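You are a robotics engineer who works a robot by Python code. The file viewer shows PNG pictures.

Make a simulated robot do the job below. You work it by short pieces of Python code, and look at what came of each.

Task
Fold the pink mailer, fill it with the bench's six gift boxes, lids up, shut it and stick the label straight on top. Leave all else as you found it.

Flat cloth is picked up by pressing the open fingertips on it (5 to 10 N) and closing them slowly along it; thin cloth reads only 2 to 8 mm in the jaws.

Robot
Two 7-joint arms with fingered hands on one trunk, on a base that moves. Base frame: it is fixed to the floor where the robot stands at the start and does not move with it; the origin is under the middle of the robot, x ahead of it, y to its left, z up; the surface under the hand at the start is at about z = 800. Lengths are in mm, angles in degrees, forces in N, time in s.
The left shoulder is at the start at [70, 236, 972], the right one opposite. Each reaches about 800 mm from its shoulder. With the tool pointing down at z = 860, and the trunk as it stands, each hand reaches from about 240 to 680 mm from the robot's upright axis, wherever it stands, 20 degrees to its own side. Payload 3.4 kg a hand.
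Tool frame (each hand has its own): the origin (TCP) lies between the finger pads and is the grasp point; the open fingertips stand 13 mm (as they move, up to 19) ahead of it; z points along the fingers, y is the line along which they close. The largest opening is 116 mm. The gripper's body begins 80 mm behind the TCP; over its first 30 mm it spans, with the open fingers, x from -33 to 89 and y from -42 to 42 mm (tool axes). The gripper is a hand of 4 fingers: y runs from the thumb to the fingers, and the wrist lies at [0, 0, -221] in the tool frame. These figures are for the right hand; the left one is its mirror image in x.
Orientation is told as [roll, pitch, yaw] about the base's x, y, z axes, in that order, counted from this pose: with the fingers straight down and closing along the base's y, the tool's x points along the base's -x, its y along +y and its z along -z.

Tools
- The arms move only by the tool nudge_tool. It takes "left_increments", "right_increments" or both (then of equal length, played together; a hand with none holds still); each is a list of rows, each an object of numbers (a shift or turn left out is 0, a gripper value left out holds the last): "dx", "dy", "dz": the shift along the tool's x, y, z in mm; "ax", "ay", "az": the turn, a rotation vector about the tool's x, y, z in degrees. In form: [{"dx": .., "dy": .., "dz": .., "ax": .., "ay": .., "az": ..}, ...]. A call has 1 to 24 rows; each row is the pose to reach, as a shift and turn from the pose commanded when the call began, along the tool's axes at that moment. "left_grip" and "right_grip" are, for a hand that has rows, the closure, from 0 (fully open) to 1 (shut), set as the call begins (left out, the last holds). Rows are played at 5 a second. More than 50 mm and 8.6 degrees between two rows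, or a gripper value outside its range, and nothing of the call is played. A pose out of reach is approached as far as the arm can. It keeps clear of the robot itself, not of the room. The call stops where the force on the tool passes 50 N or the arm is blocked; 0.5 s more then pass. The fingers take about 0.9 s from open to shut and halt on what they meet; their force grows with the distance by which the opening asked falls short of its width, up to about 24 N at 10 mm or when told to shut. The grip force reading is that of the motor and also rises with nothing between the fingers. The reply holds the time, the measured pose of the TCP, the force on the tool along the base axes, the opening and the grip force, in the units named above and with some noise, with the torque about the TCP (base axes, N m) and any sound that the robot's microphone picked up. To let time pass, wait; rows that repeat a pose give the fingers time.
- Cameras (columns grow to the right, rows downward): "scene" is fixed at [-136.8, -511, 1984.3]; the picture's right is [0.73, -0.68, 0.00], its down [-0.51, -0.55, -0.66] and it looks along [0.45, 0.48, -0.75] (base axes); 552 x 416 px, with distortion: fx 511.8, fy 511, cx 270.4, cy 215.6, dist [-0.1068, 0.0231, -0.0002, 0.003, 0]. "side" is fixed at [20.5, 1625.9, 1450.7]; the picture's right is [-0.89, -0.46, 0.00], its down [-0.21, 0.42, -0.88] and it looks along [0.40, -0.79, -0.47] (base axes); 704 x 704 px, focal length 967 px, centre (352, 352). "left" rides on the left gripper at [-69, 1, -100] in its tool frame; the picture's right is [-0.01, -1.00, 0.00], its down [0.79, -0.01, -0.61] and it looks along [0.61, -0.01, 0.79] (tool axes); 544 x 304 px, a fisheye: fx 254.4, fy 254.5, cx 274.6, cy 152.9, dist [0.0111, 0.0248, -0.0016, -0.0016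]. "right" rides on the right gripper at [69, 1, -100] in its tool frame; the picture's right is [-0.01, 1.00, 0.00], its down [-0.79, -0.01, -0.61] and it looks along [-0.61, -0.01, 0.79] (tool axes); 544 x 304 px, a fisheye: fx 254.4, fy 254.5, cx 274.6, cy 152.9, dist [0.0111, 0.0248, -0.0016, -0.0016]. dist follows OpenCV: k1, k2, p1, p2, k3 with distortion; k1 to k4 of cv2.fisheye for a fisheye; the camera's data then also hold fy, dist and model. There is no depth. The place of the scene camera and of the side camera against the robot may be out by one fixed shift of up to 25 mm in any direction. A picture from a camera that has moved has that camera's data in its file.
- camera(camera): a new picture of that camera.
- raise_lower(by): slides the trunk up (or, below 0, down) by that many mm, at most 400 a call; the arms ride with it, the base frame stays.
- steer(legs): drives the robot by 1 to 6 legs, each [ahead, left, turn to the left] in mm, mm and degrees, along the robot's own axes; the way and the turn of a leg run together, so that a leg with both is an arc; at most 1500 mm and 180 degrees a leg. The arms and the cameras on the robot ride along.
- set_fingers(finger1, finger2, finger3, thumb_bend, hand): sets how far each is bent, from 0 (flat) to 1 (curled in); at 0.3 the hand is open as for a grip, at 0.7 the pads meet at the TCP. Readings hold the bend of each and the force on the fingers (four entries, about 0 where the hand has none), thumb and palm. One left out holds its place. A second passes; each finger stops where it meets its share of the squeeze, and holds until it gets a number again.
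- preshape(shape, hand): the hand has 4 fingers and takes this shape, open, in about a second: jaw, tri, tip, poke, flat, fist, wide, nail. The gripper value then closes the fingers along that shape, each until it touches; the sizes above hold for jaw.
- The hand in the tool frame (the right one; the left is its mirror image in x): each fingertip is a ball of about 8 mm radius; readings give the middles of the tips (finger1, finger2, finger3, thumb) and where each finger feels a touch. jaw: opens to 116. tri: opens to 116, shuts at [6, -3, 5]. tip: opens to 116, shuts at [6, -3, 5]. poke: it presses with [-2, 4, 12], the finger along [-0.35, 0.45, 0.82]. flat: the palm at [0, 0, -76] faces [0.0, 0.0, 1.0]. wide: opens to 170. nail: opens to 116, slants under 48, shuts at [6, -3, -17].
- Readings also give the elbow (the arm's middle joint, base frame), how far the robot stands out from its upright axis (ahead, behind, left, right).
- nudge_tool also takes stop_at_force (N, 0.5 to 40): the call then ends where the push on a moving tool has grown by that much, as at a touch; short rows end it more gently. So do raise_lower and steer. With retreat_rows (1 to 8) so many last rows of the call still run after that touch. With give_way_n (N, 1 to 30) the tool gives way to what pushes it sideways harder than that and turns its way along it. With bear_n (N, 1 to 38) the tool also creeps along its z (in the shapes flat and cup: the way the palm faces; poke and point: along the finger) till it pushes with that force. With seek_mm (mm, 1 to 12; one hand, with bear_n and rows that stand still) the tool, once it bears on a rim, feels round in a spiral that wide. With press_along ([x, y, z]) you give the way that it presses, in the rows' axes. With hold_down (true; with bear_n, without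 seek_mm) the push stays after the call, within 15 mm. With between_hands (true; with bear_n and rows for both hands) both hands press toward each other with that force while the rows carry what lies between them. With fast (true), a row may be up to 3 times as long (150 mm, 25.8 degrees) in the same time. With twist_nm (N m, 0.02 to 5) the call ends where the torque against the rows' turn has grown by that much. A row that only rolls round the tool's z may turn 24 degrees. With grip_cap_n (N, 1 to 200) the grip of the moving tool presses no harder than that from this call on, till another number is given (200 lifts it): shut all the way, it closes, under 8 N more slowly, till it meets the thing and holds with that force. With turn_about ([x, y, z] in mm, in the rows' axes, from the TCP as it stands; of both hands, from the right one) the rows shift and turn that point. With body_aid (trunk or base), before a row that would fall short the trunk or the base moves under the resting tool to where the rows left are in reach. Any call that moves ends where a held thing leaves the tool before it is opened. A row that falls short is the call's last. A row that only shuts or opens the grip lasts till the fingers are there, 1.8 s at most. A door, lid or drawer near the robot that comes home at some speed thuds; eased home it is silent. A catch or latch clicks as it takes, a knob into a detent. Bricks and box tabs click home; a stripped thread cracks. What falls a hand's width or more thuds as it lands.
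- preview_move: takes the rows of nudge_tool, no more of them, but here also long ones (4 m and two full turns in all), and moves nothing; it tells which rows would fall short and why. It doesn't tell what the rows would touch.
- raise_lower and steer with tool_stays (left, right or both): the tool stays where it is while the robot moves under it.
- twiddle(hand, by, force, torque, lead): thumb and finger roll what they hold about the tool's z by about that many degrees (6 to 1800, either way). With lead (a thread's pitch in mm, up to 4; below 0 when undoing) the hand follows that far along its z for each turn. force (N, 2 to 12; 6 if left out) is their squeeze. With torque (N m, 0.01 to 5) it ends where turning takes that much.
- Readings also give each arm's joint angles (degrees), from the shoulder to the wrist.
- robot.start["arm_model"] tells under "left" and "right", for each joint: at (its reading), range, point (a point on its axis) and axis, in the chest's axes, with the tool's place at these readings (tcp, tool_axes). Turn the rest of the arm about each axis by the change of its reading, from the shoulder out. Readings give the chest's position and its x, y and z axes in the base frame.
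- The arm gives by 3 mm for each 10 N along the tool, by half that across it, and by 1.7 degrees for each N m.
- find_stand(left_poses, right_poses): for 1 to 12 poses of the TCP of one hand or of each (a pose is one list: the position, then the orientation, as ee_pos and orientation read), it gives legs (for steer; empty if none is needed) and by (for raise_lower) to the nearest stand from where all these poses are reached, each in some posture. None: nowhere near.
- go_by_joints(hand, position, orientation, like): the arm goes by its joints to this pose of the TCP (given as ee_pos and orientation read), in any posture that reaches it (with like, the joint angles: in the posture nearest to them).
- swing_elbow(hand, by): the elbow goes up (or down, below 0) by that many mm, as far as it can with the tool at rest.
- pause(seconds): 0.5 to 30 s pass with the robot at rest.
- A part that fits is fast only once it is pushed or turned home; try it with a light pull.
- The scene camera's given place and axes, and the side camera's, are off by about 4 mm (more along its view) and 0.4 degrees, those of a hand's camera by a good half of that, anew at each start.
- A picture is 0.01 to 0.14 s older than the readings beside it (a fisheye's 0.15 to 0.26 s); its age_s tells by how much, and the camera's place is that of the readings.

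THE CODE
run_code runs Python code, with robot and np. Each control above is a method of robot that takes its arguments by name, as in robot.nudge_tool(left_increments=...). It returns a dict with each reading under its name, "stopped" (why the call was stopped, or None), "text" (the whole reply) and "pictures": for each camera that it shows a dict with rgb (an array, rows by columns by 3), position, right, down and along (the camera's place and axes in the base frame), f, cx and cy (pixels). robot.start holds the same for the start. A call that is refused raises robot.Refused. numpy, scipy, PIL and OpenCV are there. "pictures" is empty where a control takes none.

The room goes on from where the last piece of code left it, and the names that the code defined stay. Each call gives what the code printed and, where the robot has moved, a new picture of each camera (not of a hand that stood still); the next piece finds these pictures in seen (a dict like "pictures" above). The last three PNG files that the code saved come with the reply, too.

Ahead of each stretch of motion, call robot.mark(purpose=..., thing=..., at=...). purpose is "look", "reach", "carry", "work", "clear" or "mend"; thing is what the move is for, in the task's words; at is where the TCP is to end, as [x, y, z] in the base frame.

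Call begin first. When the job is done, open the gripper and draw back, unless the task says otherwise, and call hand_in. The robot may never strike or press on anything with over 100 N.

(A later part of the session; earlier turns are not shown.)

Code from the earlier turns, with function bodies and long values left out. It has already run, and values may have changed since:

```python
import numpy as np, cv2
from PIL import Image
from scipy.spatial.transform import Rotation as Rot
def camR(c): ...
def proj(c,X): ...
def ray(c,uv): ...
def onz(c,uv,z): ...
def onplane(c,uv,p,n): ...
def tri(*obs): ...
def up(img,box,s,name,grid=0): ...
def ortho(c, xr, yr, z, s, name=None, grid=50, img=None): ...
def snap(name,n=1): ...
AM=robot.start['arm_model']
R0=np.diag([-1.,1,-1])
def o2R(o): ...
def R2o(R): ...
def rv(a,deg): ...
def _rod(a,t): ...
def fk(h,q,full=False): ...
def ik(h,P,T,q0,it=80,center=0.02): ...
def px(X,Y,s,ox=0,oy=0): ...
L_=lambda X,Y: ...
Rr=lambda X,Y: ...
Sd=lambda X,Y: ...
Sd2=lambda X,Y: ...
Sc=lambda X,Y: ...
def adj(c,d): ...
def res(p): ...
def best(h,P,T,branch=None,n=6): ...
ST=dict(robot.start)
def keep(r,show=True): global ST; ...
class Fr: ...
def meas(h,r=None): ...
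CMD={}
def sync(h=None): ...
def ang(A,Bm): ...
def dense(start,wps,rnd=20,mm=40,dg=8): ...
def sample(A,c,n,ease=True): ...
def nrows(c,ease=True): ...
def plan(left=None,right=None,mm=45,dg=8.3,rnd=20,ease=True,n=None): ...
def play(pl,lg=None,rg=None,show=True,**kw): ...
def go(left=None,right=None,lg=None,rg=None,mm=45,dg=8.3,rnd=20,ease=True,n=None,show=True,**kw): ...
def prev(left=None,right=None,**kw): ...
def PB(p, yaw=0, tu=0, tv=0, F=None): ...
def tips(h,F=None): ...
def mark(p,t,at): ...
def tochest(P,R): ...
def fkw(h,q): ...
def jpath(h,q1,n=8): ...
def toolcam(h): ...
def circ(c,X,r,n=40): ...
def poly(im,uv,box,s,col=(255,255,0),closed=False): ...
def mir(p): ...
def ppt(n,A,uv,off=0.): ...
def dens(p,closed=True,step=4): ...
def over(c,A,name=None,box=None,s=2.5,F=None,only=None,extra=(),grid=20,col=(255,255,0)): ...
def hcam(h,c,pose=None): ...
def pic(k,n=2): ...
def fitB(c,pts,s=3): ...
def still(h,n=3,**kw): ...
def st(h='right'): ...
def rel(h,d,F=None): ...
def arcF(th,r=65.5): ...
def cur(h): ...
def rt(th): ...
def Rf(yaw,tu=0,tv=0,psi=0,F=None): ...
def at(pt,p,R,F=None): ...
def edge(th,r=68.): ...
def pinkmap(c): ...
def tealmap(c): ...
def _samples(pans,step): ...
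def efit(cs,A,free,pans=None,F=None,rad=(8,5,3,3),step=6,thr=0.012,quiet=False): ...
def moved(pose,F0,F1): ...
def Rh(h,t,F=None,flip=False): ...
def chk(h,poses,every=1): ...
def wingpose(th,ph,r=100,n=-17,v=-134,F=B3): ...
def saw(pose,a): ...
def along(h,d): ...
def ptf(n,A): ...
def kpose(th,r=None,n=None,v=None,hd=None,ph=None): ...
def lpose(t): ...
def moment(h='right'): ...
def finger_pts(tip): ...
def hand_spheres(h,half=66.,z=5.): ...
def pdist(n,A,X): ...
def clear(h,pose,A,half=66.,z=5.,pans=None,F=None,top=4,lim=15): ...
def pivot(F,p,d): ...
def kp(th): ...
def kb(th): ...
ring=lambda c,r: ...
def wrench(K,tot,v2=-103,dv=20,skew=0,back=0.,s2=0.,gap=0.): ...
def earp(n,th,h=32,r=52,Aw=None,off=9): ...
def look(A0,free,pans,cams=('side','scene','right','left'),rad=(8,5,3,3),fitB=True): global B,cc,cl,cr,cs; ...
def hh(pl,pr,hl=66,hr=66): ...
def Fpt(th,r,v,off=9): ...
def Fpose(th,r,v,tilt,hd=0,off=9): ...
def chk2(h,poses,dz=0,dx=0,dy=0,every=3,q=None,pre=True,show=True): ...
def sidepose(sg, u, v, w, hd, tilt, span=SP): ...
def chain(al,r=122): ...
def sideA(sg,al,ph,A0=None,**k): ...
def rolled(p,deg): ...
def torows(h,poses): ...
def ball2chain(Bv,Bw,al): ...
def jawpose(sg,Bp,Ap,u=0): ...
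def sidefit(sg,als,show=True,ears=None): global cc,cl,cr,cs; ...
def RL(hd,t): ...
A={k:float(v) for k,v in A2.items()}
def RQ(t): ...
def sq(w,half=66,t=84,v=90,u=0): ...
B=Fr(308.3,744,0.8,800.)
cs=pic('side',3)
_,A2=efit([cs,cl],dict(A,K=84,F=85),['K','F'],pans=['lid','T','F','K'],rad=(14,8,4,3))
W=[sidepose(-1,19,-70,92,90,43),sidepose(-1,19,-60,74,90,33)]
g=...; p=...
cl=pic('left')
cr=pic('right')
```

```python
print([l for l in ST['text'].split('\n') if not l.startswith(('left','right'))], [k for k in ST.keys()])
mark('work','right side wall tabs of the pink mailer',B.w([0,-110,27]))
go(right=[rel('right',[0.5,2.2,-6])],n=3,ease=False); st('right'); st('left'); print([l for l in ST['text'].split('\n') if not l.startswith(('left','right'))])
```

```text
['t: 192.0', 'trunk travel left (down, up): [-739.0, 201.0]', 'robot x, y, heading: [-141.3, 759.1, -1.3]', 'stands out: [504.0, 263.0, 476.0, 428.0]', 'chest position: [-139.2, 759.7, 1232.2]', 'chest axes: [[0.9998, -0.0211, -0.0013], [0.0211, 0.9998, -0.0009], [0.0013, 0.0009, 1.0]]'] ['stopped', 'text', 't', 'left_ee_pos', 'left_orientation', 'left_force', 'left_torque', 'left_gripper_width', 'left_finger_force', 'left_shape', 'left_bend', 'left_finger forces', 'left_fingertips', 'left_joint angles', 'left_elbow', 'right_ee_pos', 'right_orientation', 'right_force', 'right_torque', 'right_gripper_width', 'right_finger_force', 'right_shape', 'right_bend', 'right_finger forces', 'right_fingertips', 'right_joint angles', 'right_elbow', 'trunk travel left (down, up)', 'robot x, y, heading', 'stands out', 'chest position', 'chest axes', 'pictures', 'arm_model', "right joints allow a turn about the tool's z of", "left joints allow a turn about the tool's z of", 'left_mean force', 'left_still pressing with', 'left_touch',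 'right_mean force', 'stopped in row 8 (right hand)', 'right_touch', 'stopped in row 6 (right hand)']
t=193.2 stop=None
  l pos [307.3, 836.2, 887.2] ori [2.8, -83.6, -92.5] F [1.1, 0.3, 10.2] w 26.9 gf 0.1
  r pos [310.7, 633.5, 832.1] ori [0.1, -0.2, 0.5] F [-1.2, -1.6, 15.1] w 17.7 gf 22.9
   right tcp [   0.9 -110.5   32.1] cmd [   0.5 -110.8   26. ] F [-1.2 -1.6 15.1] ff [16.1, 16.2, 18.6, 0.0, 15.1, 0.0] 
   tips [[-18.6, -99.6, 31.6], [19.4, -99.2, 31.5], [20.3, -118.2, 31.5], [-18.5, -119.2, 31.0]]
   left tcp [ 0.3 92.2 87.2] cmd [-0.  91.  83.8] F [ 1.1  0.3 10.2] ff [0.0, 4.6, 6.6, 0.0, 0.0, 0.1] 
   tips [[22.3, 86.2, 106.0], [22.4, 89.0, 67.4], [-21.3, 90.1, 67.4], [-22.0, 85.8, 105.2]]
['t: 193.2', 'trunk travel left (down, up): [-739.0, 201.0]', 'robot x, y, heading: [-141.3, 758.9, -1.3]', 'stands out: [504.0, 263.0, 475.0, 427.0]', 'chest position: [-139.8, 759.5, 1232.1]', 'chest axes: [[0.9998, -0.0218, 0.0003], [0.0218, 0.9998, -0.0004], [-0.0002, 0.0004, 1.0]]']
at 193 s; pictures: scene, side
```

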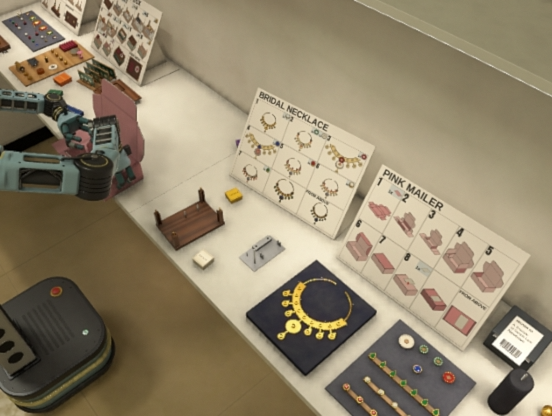

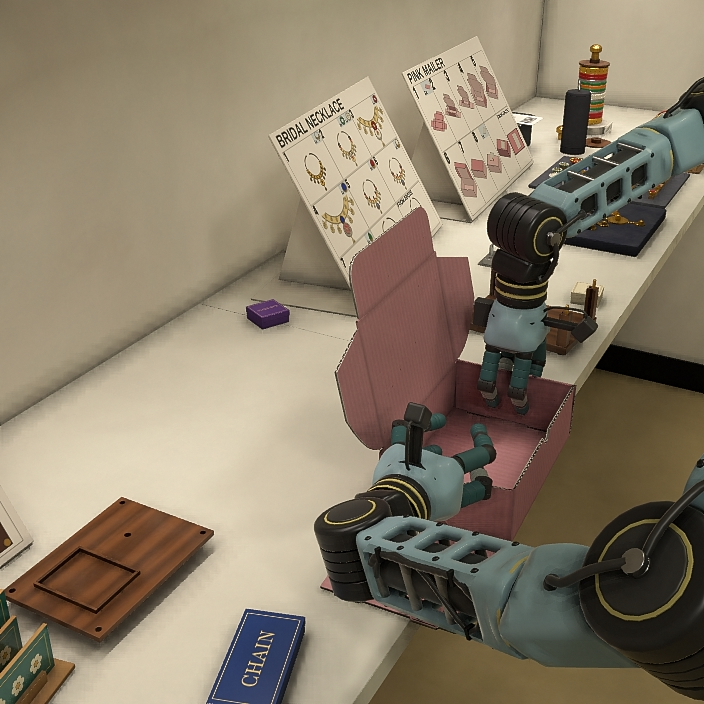

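```python
cs=pic('side',8); cr=pic('right',4); cl=pic('left',4); cc=pic('scene',3)
A=sideA(-1,90,180)
B1,A2=efit([cs,cl,cr],A,['x','y','yaw','K','F'],pans=['base','oL','iL','lid','T','F','K'],rad=(6,4,3))
def gam(c,g=.6,k=1.): 
    c=dict(c); c['rgb']=np.clip(255*(c['rgb']/255.)**g*k,0,255).astype(np.uint8); return c
a=up(gam(cs,.7)['rgb'],(440,340,600,460),6,None,10); b=over(gam(cs,.7),A2,None,(440,340,600,460),6,F=B1,only=['base','oR','sR','iR','F','K'],grid=10)
Image.fromarray(np.vstack([a,b])).save('a.png')
a=up(gam(cr,.7)['rgb'],(200,0,360,304),4,None,10); b=over(gam(cr,.7),A2,None,(200,0,360,304),4,F=B1,only=['base','oR','sR','iR'],grid=10)
Image.fromarray(np.hstack([a,b])).save('b.png')
```

```text
fit {'x': 308.0, 'y': 742.8, 'yaw': 1.0, 'K': 89.7, 'F': 94.4} n [147, 40, 21] med 0.45
at 193 s; pictures: a.png, b.png
```

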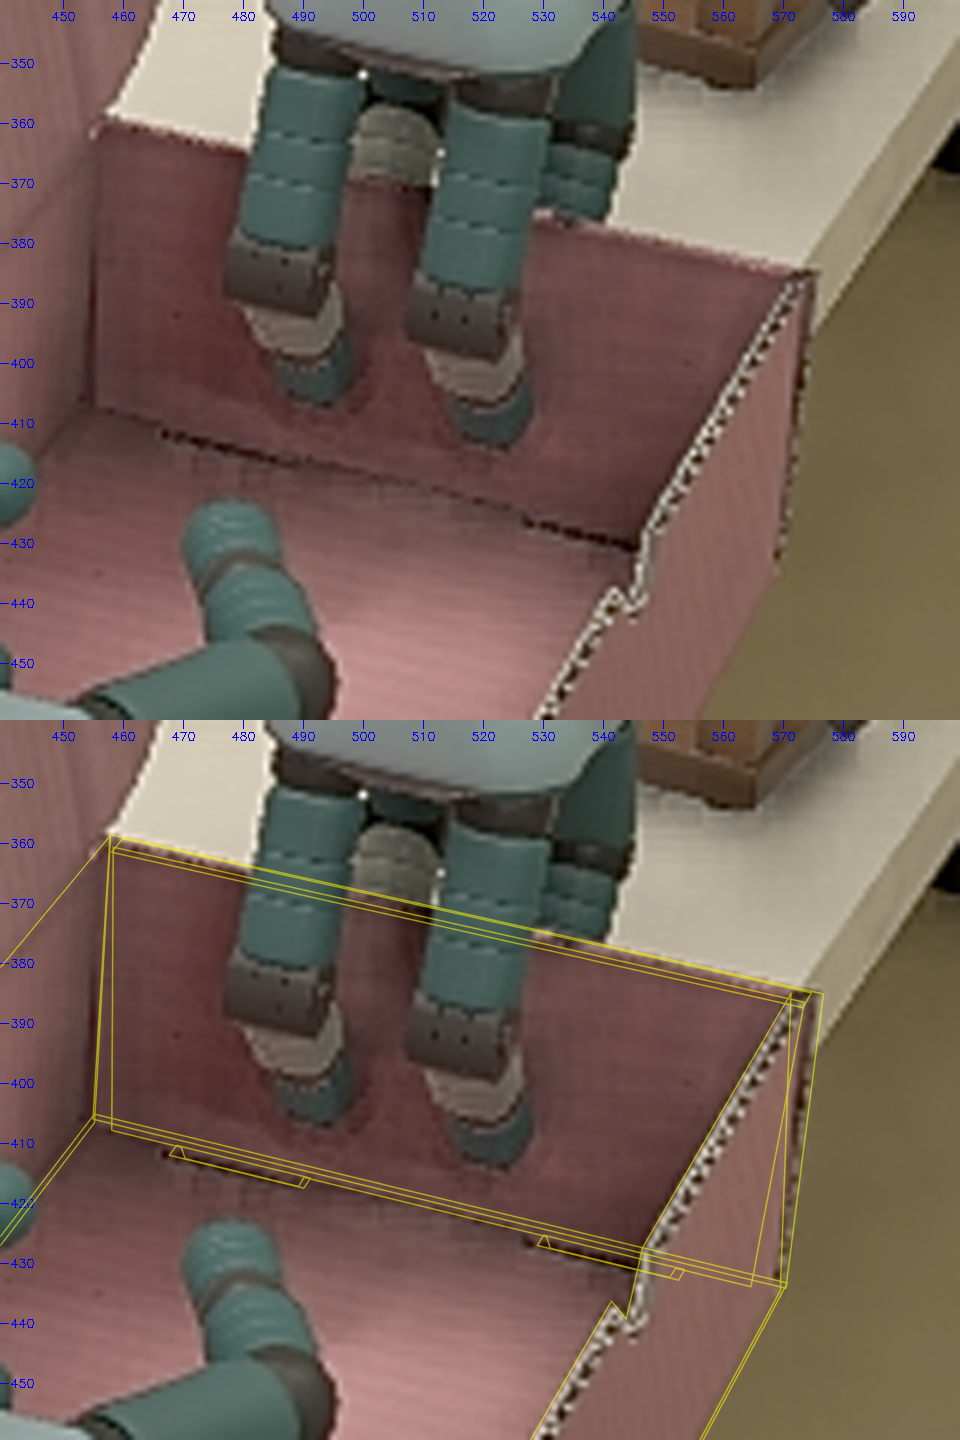

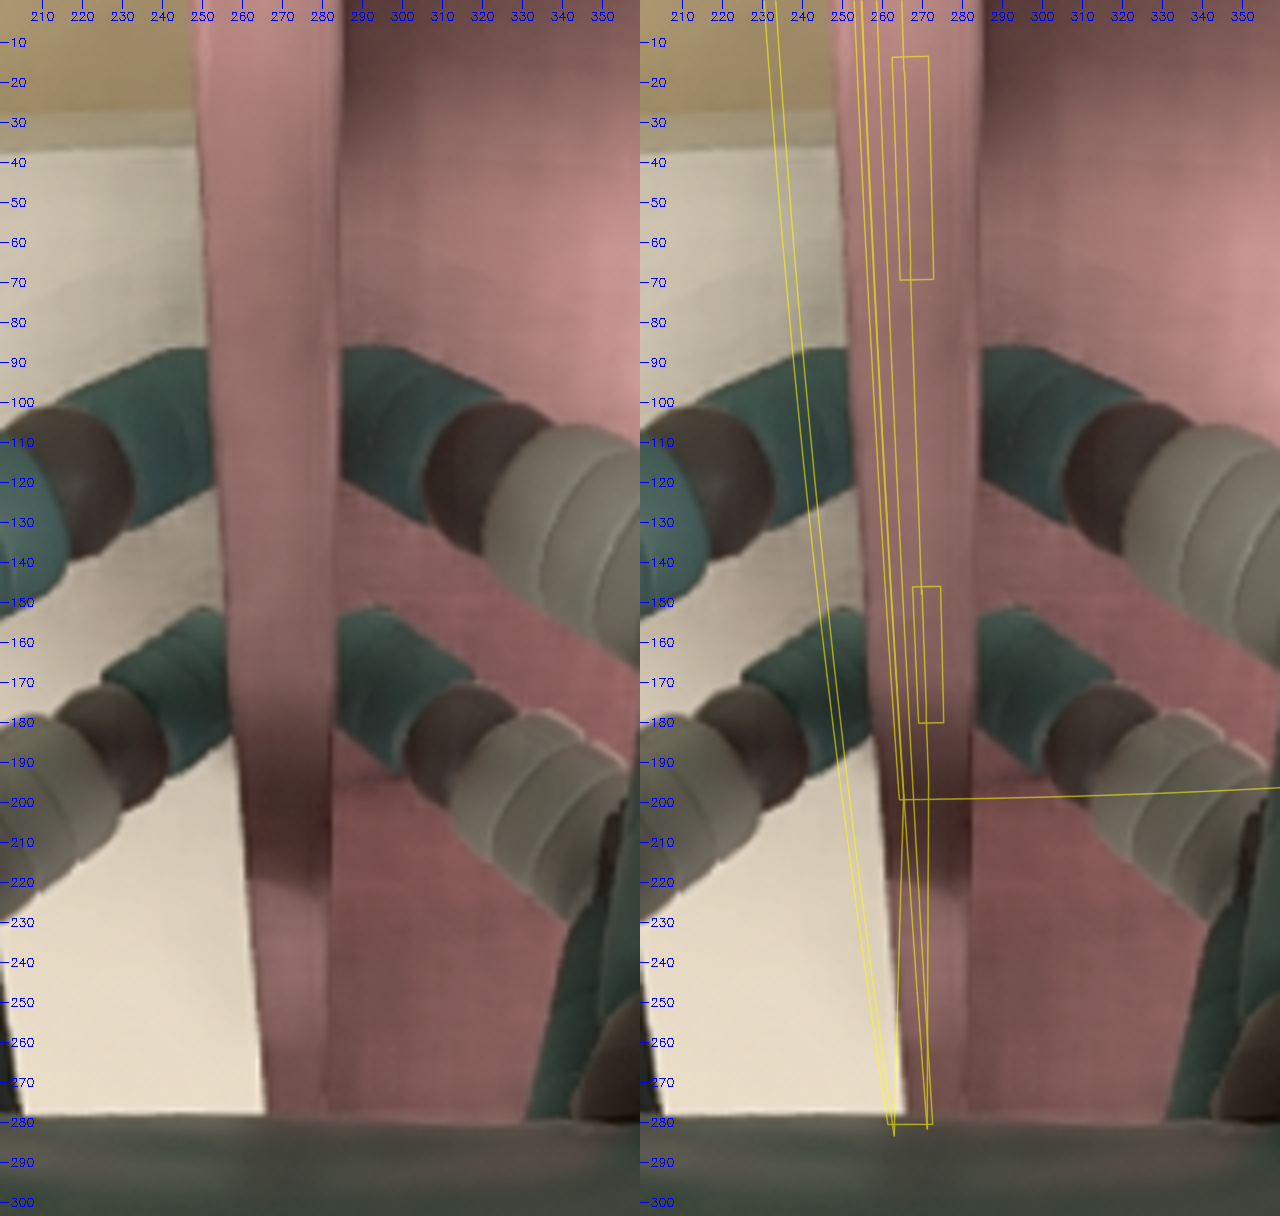

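```python
def snd(): print('   sounds:',[l for l in ST['text'].split('\n') if not l.startswith(('left_','right_','t:','trunk','robot x','stands','chest','left joints','right joints'))])
r=go(right=[rel('right',[0,0,-6])],n=4,ease=False,grip_cap_n=15); st('right'); st('left'); snd(); print(ST['right_touch'],ST['right_bend'])
cs=pic('side',8); cr=pic('right',4)
a=up(gam(cs,.7)['rgb'],(440,340,600,460),6,'a.png',10)
```

```text
t=194.6 stop=None
  l pos [307.0, 836.5, 887.3] ori [3.3, -83.7, -92.9] F [2.4, 0.1, 10.5] w 26.6 gf 0.0
  r pos [311.0, 635.2, 831.9] ori [-0.1, -0.5, 0.3] F [-1.6, -1.4, 25.5] w 20.2 gf 15.3
   right tcp [   1.2 -108.8   31.9] cmd [   0.5 -110.8   20. ] F [-1.6 -1.4 25.5] ff [11.1, 11.2, 13.9, 0.1, 10.0, 0.0] 
   tips [[-17.9, -98.6, 31.2], [19.8, -97.6, 31.3], [19.9, -117.7, 31.2], [-17.8, -117.7, 30.6]]
   left tcp [-0.  92.5 87.3] cmd [-0.  91.  83.8] F [ 2.4  0.1 10.5] ff [0.0, 3.8, 6.3, 0.0, 0.0, 0.0] 
   tips [[22.0, 86.6, 106.1], [22.1, 89.3, 67.5], [-21.9, 90.1, 67.4], [-22.3, 86.1, 105.2]]
   sounds: []
[[19.9, 5.0, -0.3], [-18.5, 5.1, 1.0], [-19.4, -4.0, 0.7], [17.8, -4.0, 2.0]] [0.7, 0.7, 0.7, 0.65]
at 195 s; pictures: scene, side, a.png
```

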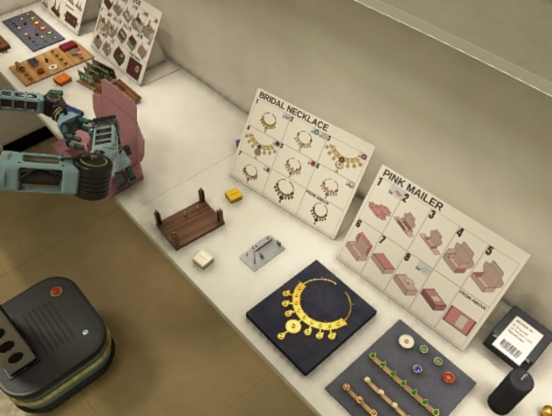

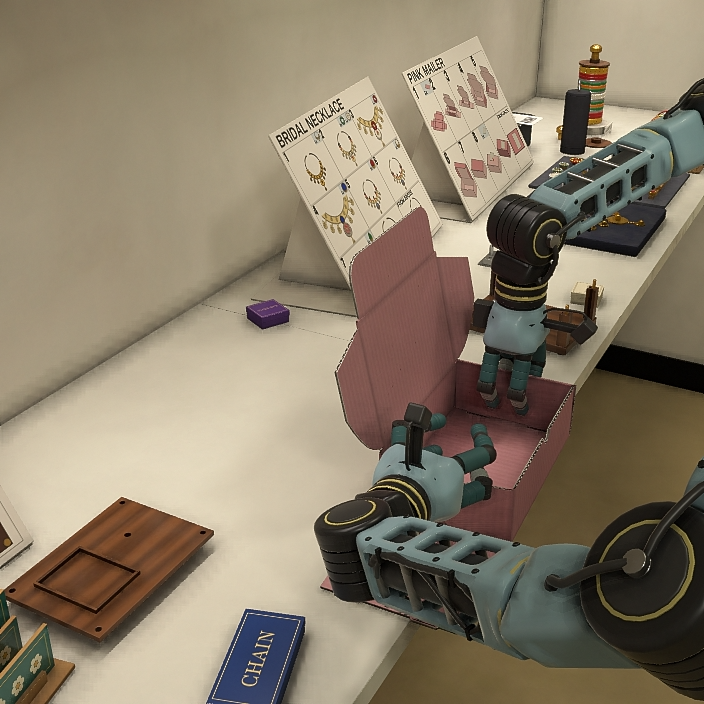

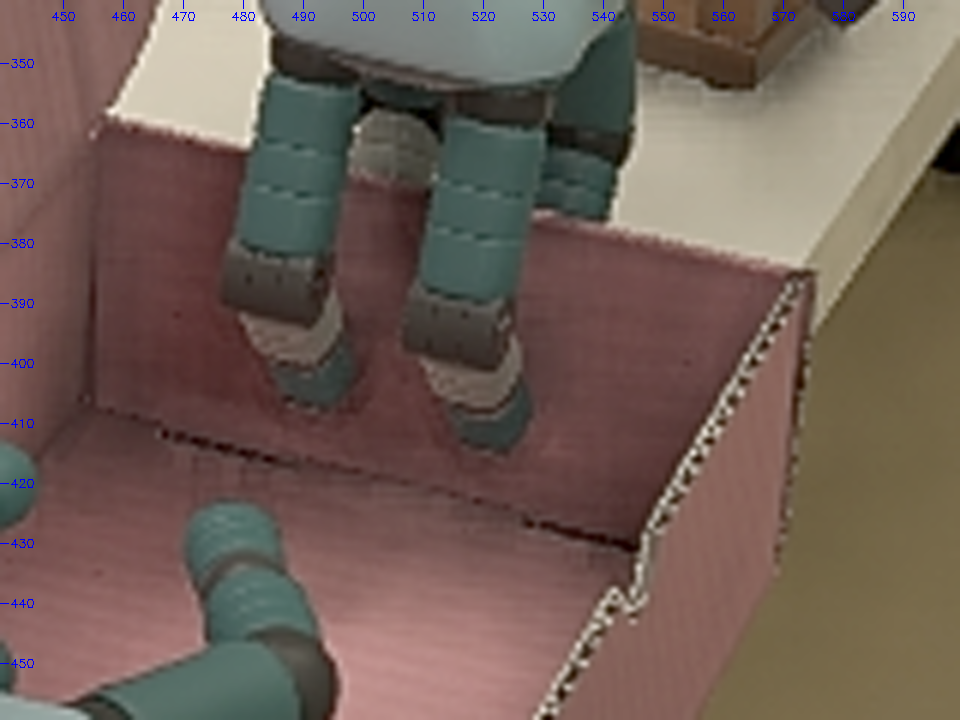

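```python
go(right=[rel('right',[0.5,1.5,11])],n=2,ease=False); st('right'); snd()
sync('right')
still('right',2,rg=0.80); st('right'); snd(); print(ST['right_fingertips'])
cs=pic('side',8); cr=pic('right',4)
up(gam(cs,.7)['rgb'],(440,340,600,460),6,'a.png',10); up(gam(cr,.7)['rgb'],(160,0,400,304),4,'b.png',10);
```

```text
t=195.6 stop=None
  l pos [307.3, 836.4, 887.5] ori [2.1, -83.6, -91.8] F [0.2, 0.4, 10.7] w 26.6 gf 0.0
  r pos [311.0, 634.6, 833.7] ori [-0.2, -0.1, 0.6] F [1.6, -1.3, 1.9] w 19.7 gf 15.3
   right tcp [   1.2 -109.4   33.7] cmd [   1.  -109.3   31. ] F [ 1.6 -1.3  1.9] ff [7.2, 7.8, 9.6, 0.0, 6.5, 0.0] 
   tips [[-17.7, -98.8, 32.3], [19.7, -98.1, 33.0], [19.9, -118.2, 32.9], [-17.5, -119.7, 32.4]]
   sounds: []
t=197.7 stop=None
  l pos [306.8, 836.7, 887.5] ori [2.2, -83.6, -91.9] F [-0.2, -0.8, 10.7] w 26.5 gf 0.1
  r pos [310.8, 633.9, 832.2] ori [-0.2, 0.0, 0.5] F [-0.5, 1.7, -0.4] w 23.3 gf 0.0
   right tcp [   1.  -110.1   32.2] cmd [   1.2 -109.4   33.7] F [-0.5  1.7 -0.4] ff [1.2, 1.1, 0.4, 0.0, 0.1, 0.0] 
   tips [[-17.8, -97.0, 31.1], [20.4, -97.3, 31.7], [20.6, -120.7, 31.1], [-18.1, -121.0, 31.7]]
   sounds: []
[[18.8, 13.0, 1.1], [-19.4, 12.9, 0.5], [-19.7, -10.5, 1.1], [19.0, -11.0, 0.5]]
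at 198 s; pictures: scene, right, side, a.png, b.png
```

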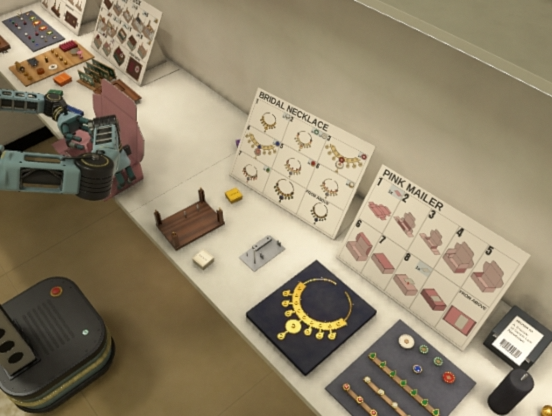

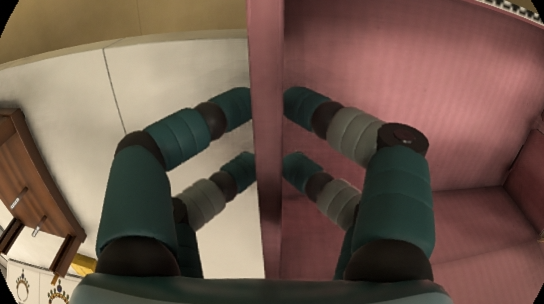

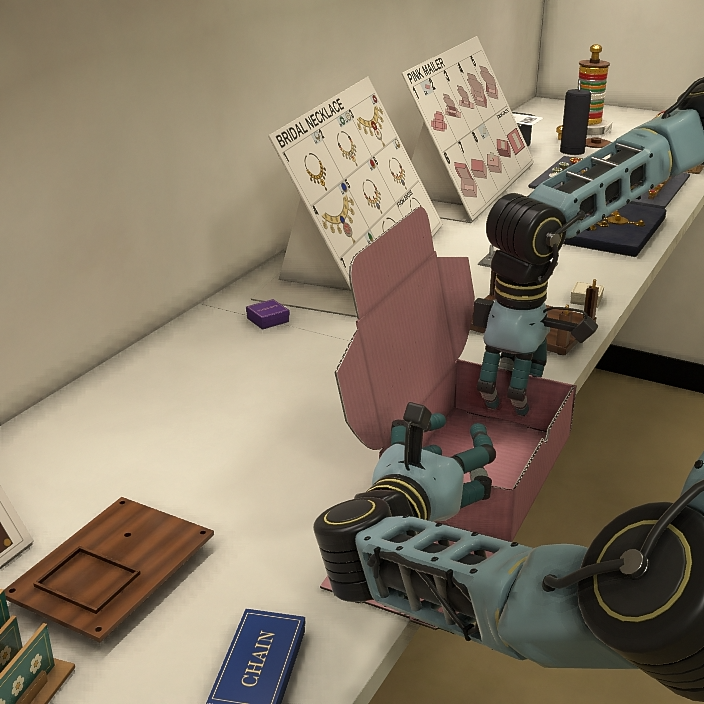

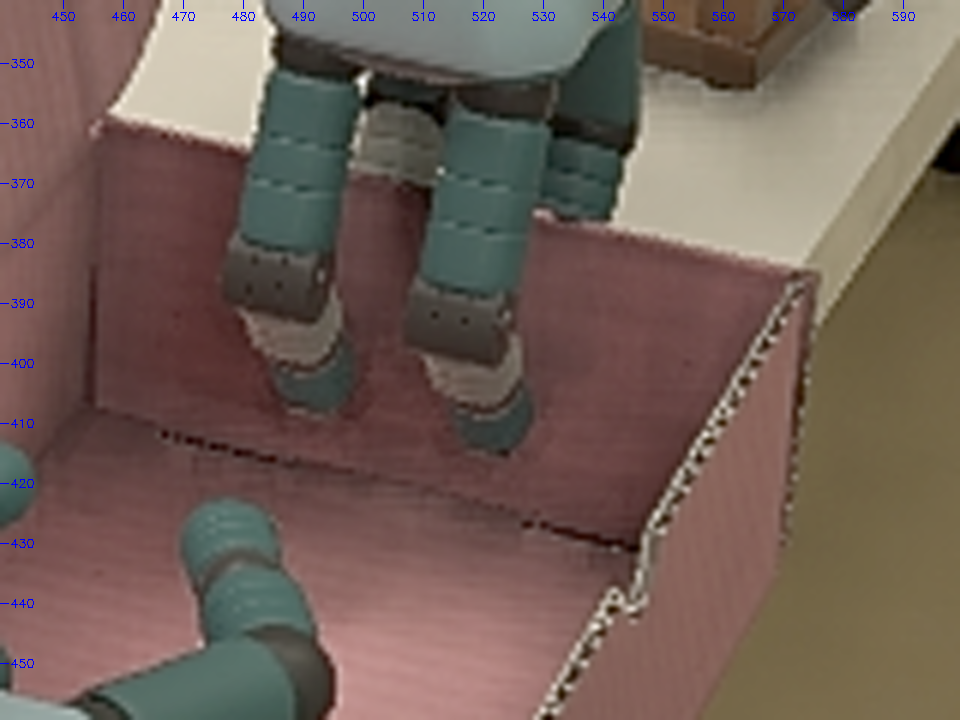

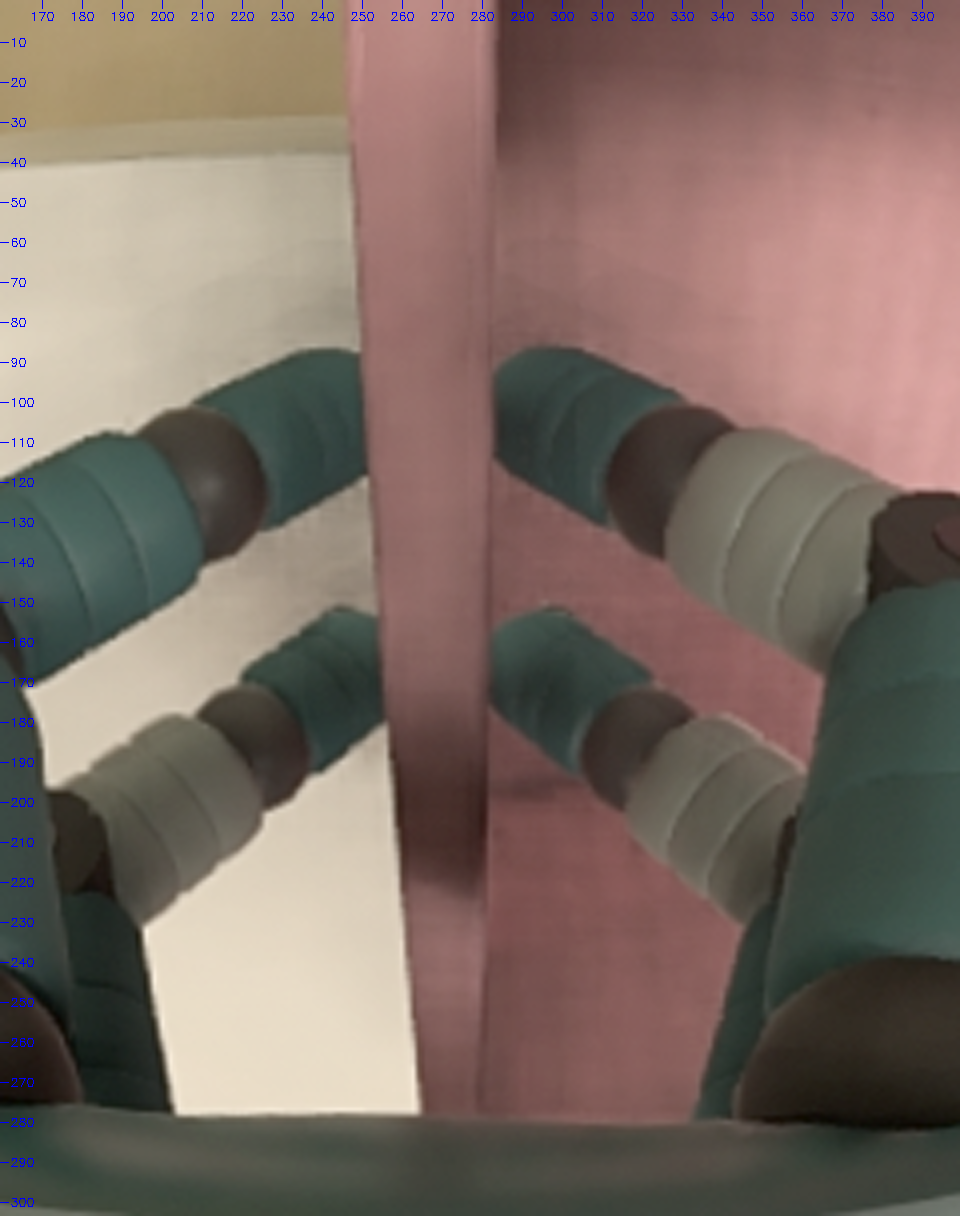

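```python
still('right',2,rg=0.70); st('right'); snd(); print(ST['right_fingertips'],ST['right_bend'])
cs=pic('side',8); cr=pic('right',4)
up(gam(cs,.7)['rgb'],(440,340,600,460),6,'a.png',10); up(gam(cr,.7)['rgb'],(160,0,400,304),4,'b.png',10);
```

```text
t=199.1 stop=None
  l pos [307.0, 836.7, 887.4] ori [2.3, -83.6, -92.0] F [-0.1, -0.6, 11.4] w 27.0 gf 0.0
  r pos [310.6, 633.9, 831.9] ori [-0.2, -0.1, 0.5] F [0.8, 1.1, -0.1] w 37.0 gf 0.0
   right tcp [   0.8 -110.1   31.9] cmd [   1.2 -109.4   33.7] F [ 0.8  1.1 -0.1] ff [0.8, 0.6, 0.0, 0.1, 0.1, 0.0] 
   tips [[-17.9, -81.9, 27.1], [19.3, -81.2, 27.6], [19.2, -135.6, 28.4], [-18.4, -134.4, 27.5]]
   sounds: []
[[18.8, 28.1, 4.7], [-18.4, 29.0, 4.2], [-18.6, -25.4, 3.6], [19.0, -24.4, 4.5]] [0.56, 0.56, 0.58, 0.58]
at 199 s; pictures: scene, right, side, a.png, b.png
```

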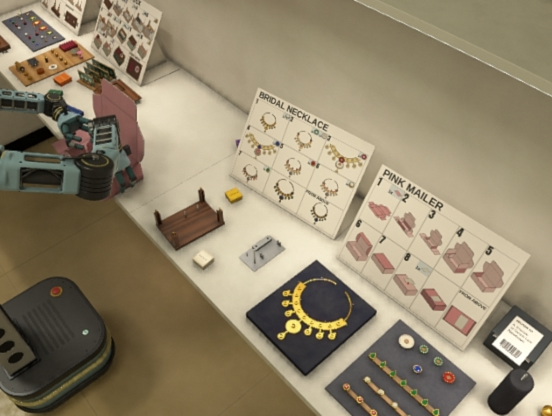

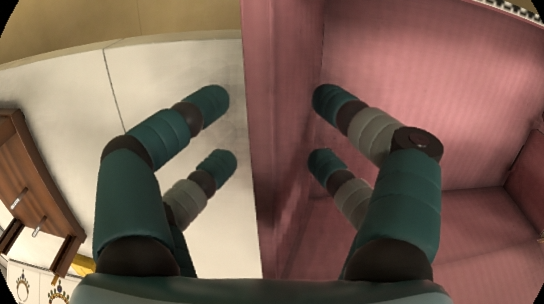

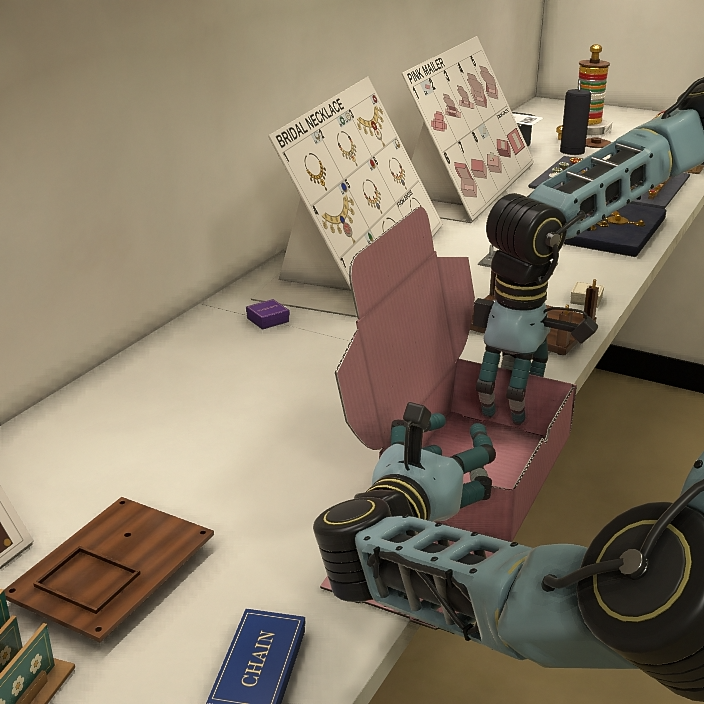

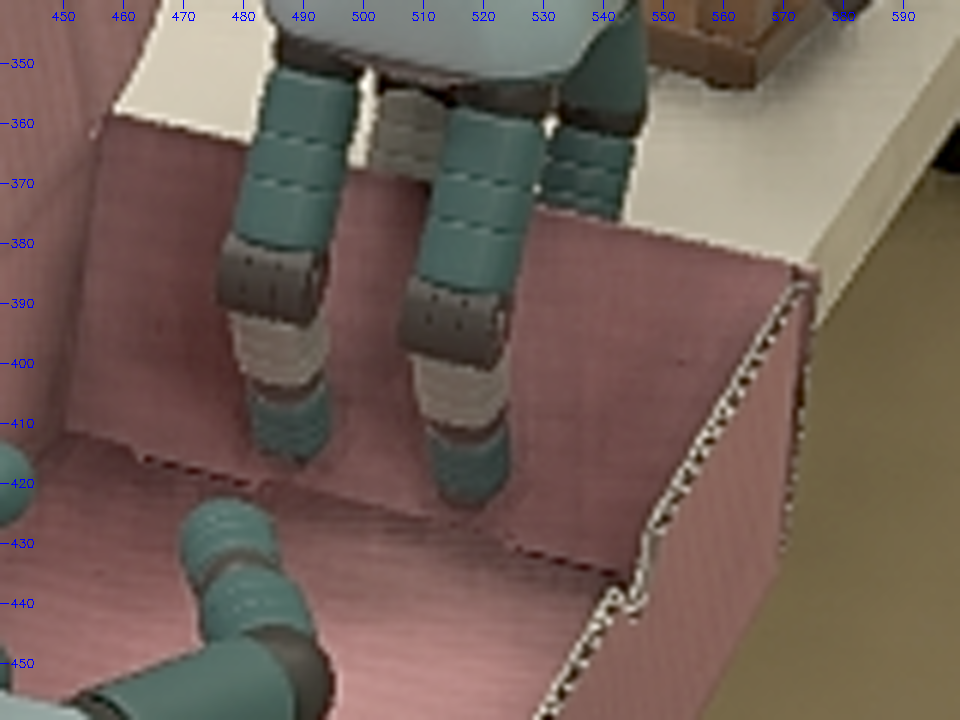

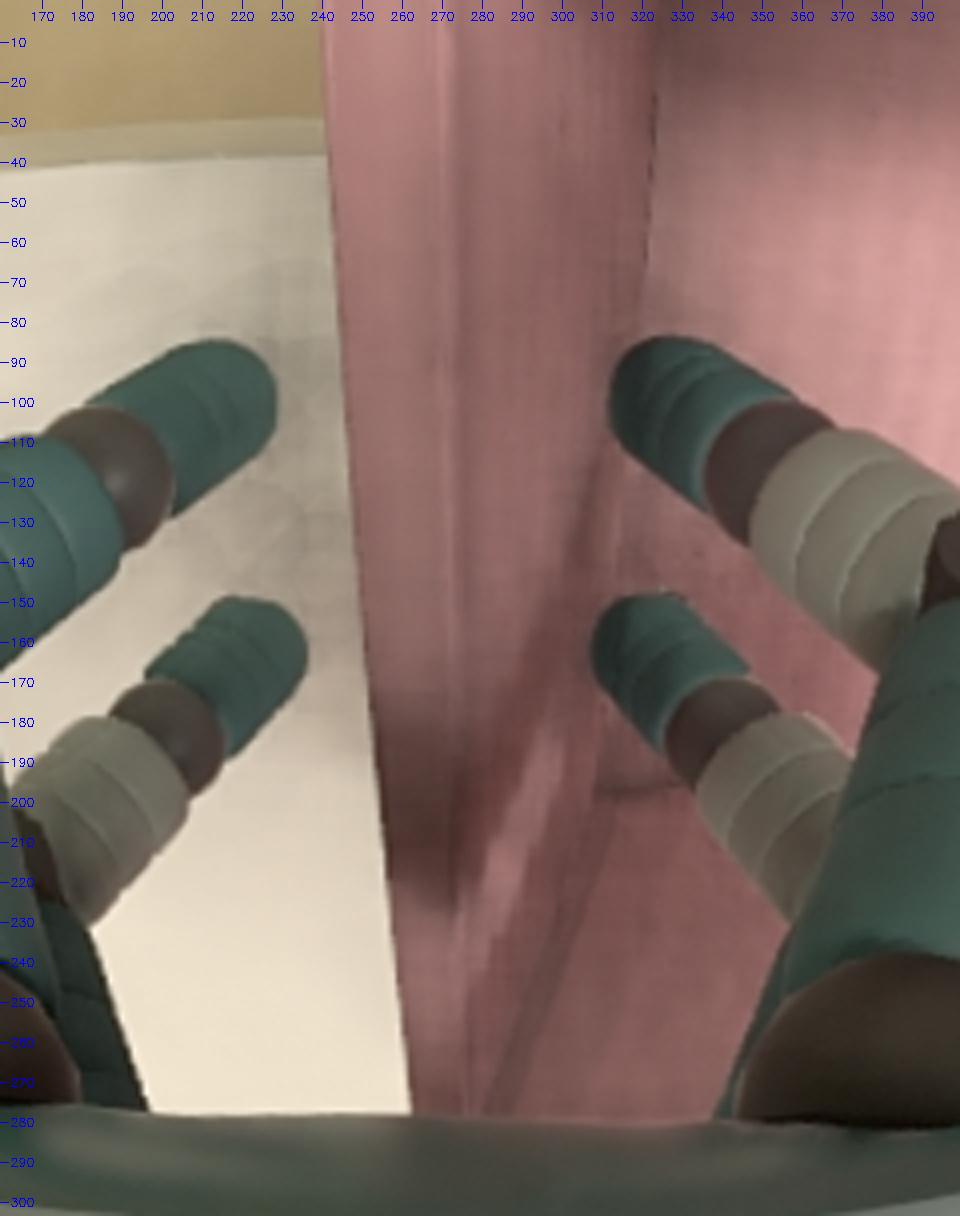

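```python
sync('right'); VW=-109.8   # centre of the pinched wall as the right hand feels it
def pitchpose(sg,u,v,w,beta):
    R=B.R@rv([0,1,0],-beta)@rv([0,0,1],0 if sg<0 else 180)@R0
    return at((19*(-sg),0,3),[u,v,w],R)
W=[pitchpose(-1,-12,VW+6,36,12),pitchpose(-1,5,VW+7,39,45)]
Ax=sideA(-1,90,150,K=90,F=91)
for p in W: print(clear('right',p,Ax,half=27,top=5,lim=15))
print('pressed',clear('right',pitchpose(-1,5,VW,23,45),sideA(-1,90,180,K=90,F=91),half=11,z=1,top=7,lim=15))
pl=plan(right=W,mm=20,dg=7,rnd=6); chk2('right',pl['right'],pre=False); prev(right=W+[pitchpose(-1,5,VW,12,45)],mm=20,dg=7,rnd=6);
```

```text
[(0.9, 'iR', 'f1_0'), (5.8, 'oR', 'th_0'), (8.8, 'efR', 'th_0'), (8.8, 'ekR', 'f3_0')]
[(3.6, 'iR', 'f1_0'), (4.8, 'oR', 'th_0'), (5.7, 'sR', 'f3_0'), (7.8, 'ekR', 'th_0'), (10.7, 'efR', 'th_0')]
pressed [(-4.2, 'oR', 'f3_0'), (-1.2, 'ekR', 'f3_0'), (1.7, 'iR', 'f1_0'), (1.9, 'efR', 'th_0'), (3.4, 'sR', 'body'), (7.9, 'F', 'body'), (14.4, 'base', 'f1_0')]
0 [  66   34  -91   96 -115   76  153] err 0.0 marg 19 elbow [-172. -356.  332.] wrist [ -12. -108.  256.]
3 [  48   38  -78  110 -147   78  160] err 0.0 marg 12 elbow [-216. -374.  282.] wrist [ -79. -103.  250.]
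6 [  48   42  -88  117 -163   74  171] err 45.6 marg 1 elbow [-229. -387.  282.] wrist [-135. -103.  220.]
7 [  47   42  -89  118 -163   74  171] err 67.1 marg 1 elbow [-233. -388.  280.] wrist [-144. -104.  216.]
9 rows; right hand would fall short: row 7, 8, 9 (row 7: joint 5, 7 at its end (1 is at the shoulder); short by 2.0 mm and 8.0 degrees; another posture of the arm reaches the last pose; with body_aid the robot looks for a place from which the rows are in reach)
right fingertips at the last pose, as now bent (base frame): [[316.0, 661.0, 811.0], [343.0, 661.0, 837.0], [343.0, 609.0, 838.0], [317.0, 609.0, 810.0]]
at 199 s; pictures: scene, side
```

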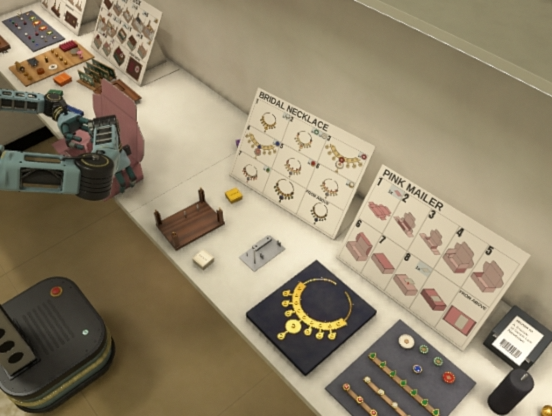

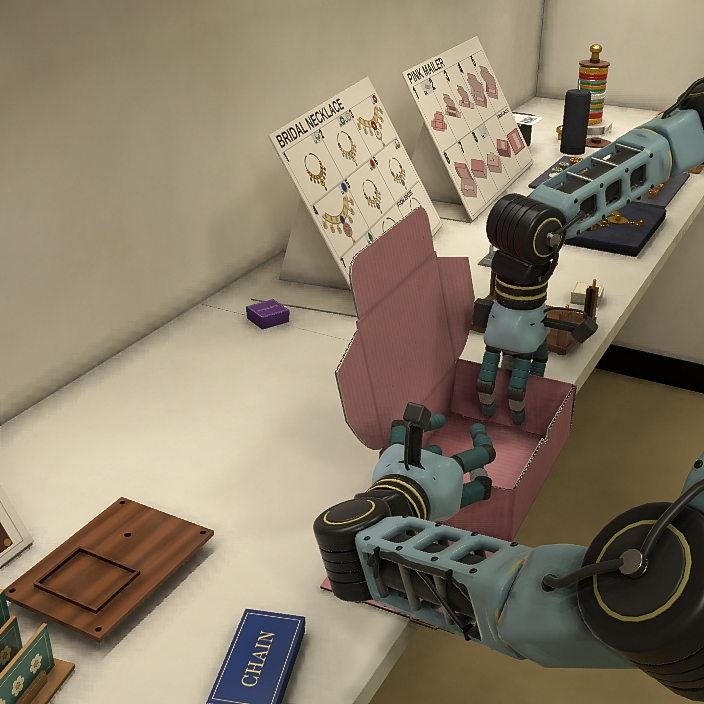

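```python
print(ST['t'],ST['right_joint angles'],ST['right_elbow'],ST['left_joint angles'])
def nullscan(h,pose,q0,dz=0,dx=0,dy=0,steps=40,da=4.):
    d=np.array([dx,dy,dz],float); P,T=tochest(pose[0]-d,pose[1]); out=[]
    def solve(q):
        for k in range(30):
            p,R,pts,axs=fk(h,q,True); e=np.r_[(P-p)/200,Rot.from_matrix(T@R.T).as_rotvec()]; J=np.vstack([np.cross(axs,p-pts).T/200,axs.T])
            dq=J.T@np.linalg.solve(J@J.T+1e-4*np.eye(6),e); n=np.abs(dq).max(); q=q+np.degrees(dq*min(1,.3/max(n,1e-9)))
            if n<1e-4: break
        return q,J
    q,J=solve(np.array(q0,float)); rg=np.array(AM[h]['range'])
    for sgn in (1,-1):
        qq=q.copy(); JJ=J; last=None
        for i in range(steps):
            nv=np.linalg.svd(JJ)[2][-1]; nv=nv*(sgn if last is None else np.sign(nv@last)); last=nv
            qq,JJ=solve(qq+nv*da); out.append((sgn*(i+1),qq.copy()))
    out.append((0,q)); out.sort(key=lambda x:x[0])
    for i,qq in out[::5]:
        m=np.minimum(qq-rg[:,0],rg[:,1]-qq).min(); print(i,qq.round().astype(int),'marg',round(m),'elbow',B.l(fkw(h,qq)[2][3]+d).round())
nullscan('right',pitchpose(-1,5,VW,20,45),[47,42,-89,118,-163,74,171])
```

```text
199.1 [68.2, 33.3, -94.1, 93.3, -109.8, 75.5, 151.5] [150.8, 392.0, 1139.9] [24.6, 41.4, -50.0, 74.9, 142.7, -63.6, -21.1]
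-40 [ 111  -20 -169  114 -158   51  268] marg -96 elbow [-136. -130.  496.]
-35 [ 107   -8 -162  114 -158   55  254] marg -82 elbow [-121. -184.  487.]
-30 [ 103    4 -156  114 -160   59  241] marg -69 elbow [-116. -237.  468.]
-25 [  97   15 -148  114 -163   63  229] marg -57 elbow [-121. -286.  440.]
-20 [  89   25 -138  114 -166   66  217] marg -45 elbow [-136. -326.  407.]
-15 [  80   33 -127  114 -169   68  206] marg -34 elbow [-157. -356.  371.]
-10 [  69   38 -115  114 -173   70  196] marg -24 elbow [-182. -375.  337.]
-5 [  57   41 -103  114 -176   71  187] marg -15 elbow [-208. -385.  305.]
0 [  45   42  -90  114 -180   71  178] marg -16 elbow [-236. -387.  276.]
5 [  33   41  -77  114 -183   71  170] marg -19 elbow [-265. -382.  248.]
10 [  22   38  -64  114 -186   70  160] marg -22 elbow [-296. -370.  221.]
15 [  11   32  -52  114 -190   69  150] marg -26 elbow [-329. -349.  197.]
20 [   2   25  -42  114 -193   67  140] marg -29 elbow [-363. -318.  176.]
25 [  -6   15  -32  114 -197   64  128] marg -33 elbow [-394. -275.  163.]
30 [ -12    4  -24  114 -200   60  115] marg -36 elbow [-420. -225.  159.]
35 [ -17   -8  -17  114 -202   56  102] marg -38 elbow [-438. -171.  166.]
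40 [ -20  -20  -11  114 -202   52   89] marg -38 elbow [-445. -117.  183.]
at 199 s; pictures: none, as the robot has not moved
```

```python
Wt=plan(right=[pitchpose(-1,-12,VW+6,36,12),pitchpose(-1,5,VW+7,39,43),pitchpose(-1,5,VW,18,43)],mm=20,dg=7,rnd=6)['right']
for dz,dx,dy in [(0,0,-100),(0,0,-170),(0,-60,-120),(0,-100,-60),(-80,-60,-120),(-100,0,-120),(-110,-80,0),(60,0,-140)]:
    wr,qr=chk2('right',Wt,dz,dx,dy,show=False); wl,ql=chk2('left',[CMD['left']],dz,dx,dy,show=False)
    print((dz,dx,dy),'R',wr,qr.round().astype(int),'L',wl,ql.round().astype(int))
```

```text
(0, 0, -100) R (np.float64(60.7), 1) [  48   23  -92  104 -163   79  171] L (0, 25) [ 13  31 -12  64 118 -90 -15]
(0, 0, -170) R (np.float64(55.7), 1) [  50    9  -94   92 -163   81  171] L (0, 15) [  19   36  -13   51  121 -100  -21]
(0, -60, -120) R (np.float64(31.4), 1) [  53   15  -91   88 -163   72  171] L (0, 16) [ 36  26 -17  32 113 -99 -24]
(0, -100, -60) R (np.float64(11.1), 1) [  56   23  -90   87 -163   63  171] L (np.float64(6.2), 6) [ 51  15 -19   8 106 -97 -32]
(-80, -60, -120) R (np.float64(1.5), 1) [  58   17  -85   99 -163   82  171] L (0, 21) [ 27  33 -13  60 119 -94  -6]
(-100, 0, -120) R (np.float64(18.0), 1) [  55   20  -84  112 -163   92  171] L (0, 26) [  9  38  -4  83 123 -89   1]
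(-110, -80, 0) R (0, 4) [  50   38  -69  111 -160   77  157] L (0, 35) [ 29  24 -18  71 113 -80   5]
(60, 0, -140) R (np.float64(78.0), 1) [  45   12  -96   88 -163   72  171] L (0, 14) [  27   27  -16   29  113 -101  -34]
at 199 s; pictures: none, as the robot has not moved
```

```python
def rollpose(sg,u,Bp,tilt,beta,span):
    # lower front finger of the inner pair at (u, Bp); Bp given for the right side
    R=B.R@rv([1,0,0],-sg*tilt)@rv([0,1,0],-beta)@rv([0,0,1],0 if sg<0 else 180)@R0
    return at((19*(-sg),span/2,5),[u,-sg*Bp[0],Bp[1]],R)
print(ang(rollpose(-1,0,(0,0),30,0,82)[1],sidepose(-1,0,0,0,90,30)[1]))
P1=rollpose(-1,-12,(-125,150),44,34,82)
Wx=[rollpose(-1,-18,(-66,50),14,2,82),rollpose(-1,-18,(-72,88),30,8,82),rollpose(-1,-16,(-100,118),40,20,82),P1]
pl=plan(right=Wx,mm=25,dg=7,rnd=8); wr,q1=chk2('right',pl['right'],pre=False,every=2)
qf=q1.copy(); qf[4]+=180; qf[5]*=-1; qf[6]-=180
qn,e,m=ik('right',*tochest(*P1),qf,it=60,center=.01); print('natural',qn.round(),e,m)
Arest=sideA(-1,53,94,K=90,F=91)
for s in np.linspace(0,1,9):
    p,R,_=fkw('right',q1+(qn-q1)*s); print(round(s,2),B.l(p).round(),clear('right',(p,R),Arest,half=41,top=2,lim=40),hh(cur('left'),(p,R),22,41)[0])
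Wy=[rollpose(-1,-2,(-121,106),45,38,82),rollpose(-1,2,(-92,96),44,40,82),rollpose(-1,4,(-62,79),36,42,82),rollpose(-1,5,(-62,53),19,44,69),rollpose(-1,5,(-74,40),7,45,53),pitchpose(-1,5,VW,36,45),pitchpose(-1,5,VW,15,45)]
sv=CMD['right']; CMD['right']=P1; chk2('right',plan(right=Wy,mm=20,dg=7,rnd=4)['right'],q=qn,pre=False,every=2); CMD['right']=sv
```

```text
3.4651906562372756e-15
0 [  66   35  -90   94 -110   74  149] err 0.0 marg 23 elbow [-175. -362.  333.] wrist [  -2. -123.  257.]
2 [  59   45  -82  100 -106   65  142] err 0.0 marg 30 elbow [-208. -398.  325.] wrist [ -12. -174.  262.]
4 [  52   54  -74  106 -100   53  135] err 0.0 marg 37 elbow [-247. -430.  325.] wrist [ -33. -223.  264.]
6 [ 43  66 -68 114 -99  37 133] err 0.0 marg 30 elbow [-296. -461.  338.] wrist [ -72. -269.  261.]
8 [  30   74  -59  122 -111   24  144] err 0.0 marg 22 elbow [-334. -478.  354.] wrist [-113. -289.  264.]
9 [  21   75  -51  124 -116   22  148] err 0.0 marg 20 elbow [-347. -480.  352.] wrist [-123. -292.  264.]
natural [ 21.  75. -50. 124.  64. -22. -33.] 1.7944965828143783e-13 19.95618189710217
0.0 [   1. -165.  132.] [(32.7, 'iR', 'th_0'), (32.7, 'sR', 'th_0')] 197.9
0.12 [  -6. -139.  156.] [(33.2, 'iR', 'th_0')] 183.9
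0.25 [  -1. -126.  182.] [] 187.7
0.38 [  13. -128.  203.] [(33.5, 'wR', 'f3_0')] 201.3
0.5 [  29. -141.  210.] [(20.2, 'wR', 'f3_0')] 213.3
0.62 [  41. -157.  201.] [(22.3, 'wR', 'f3_0')] 219.6
0.75 [  42. -170.  180.] [(33.5, 'wR', 'th_0')] 218.8
0.88 [  28. -174.  154.] [(31.5, 'wR', 'f2_0')] 211.0
1.0 [   1. -165.  132.] [(32.7, 'iR', 'th_0'), (32.7, 'sR', 'th_0')] 197.9
0 [ 19  73 -50 123  60 -21 -31] err 0.0 marg 21 elbow [-347. -477.  344.] wrist [-124. -291.  252.]
2 [ 13  66 -49 118  46 -18 -24] err 0.0 marg 26 elbow [-348. -463.  310.] wrist [-127. -279.  210.]
4 [  8  54 -44 118  27 -29 -18] err 0.0 marg 26 elbow [-351. -432.  261.] wrist [-131. -230.  202.]
6 [  8  45 -46 119  12 -45 -18] err 0.0 marg 25 elbow [-344. -401.  230.] wrist [-136. -180.  206.]
8 [ 11  40 -50 119   1 -59 -22] err 0.0 marg 25 elbow [-332. -379.  215.] wrist [-140. -142.  209.]
10 [ 14  35 -55 117  -7 -70 -27] err 0.0 marg 27 elbow [-318. -360.  206.] wrist [-141. -113.  209.]
12 [ 13  34 -55 113  -9 -68 -27] err 0.0 marg 31 elbow [-322. -354.  201.] wrist [-140. -110.  187.]
at 199 s; pictures: none, as the robot has not moved
```

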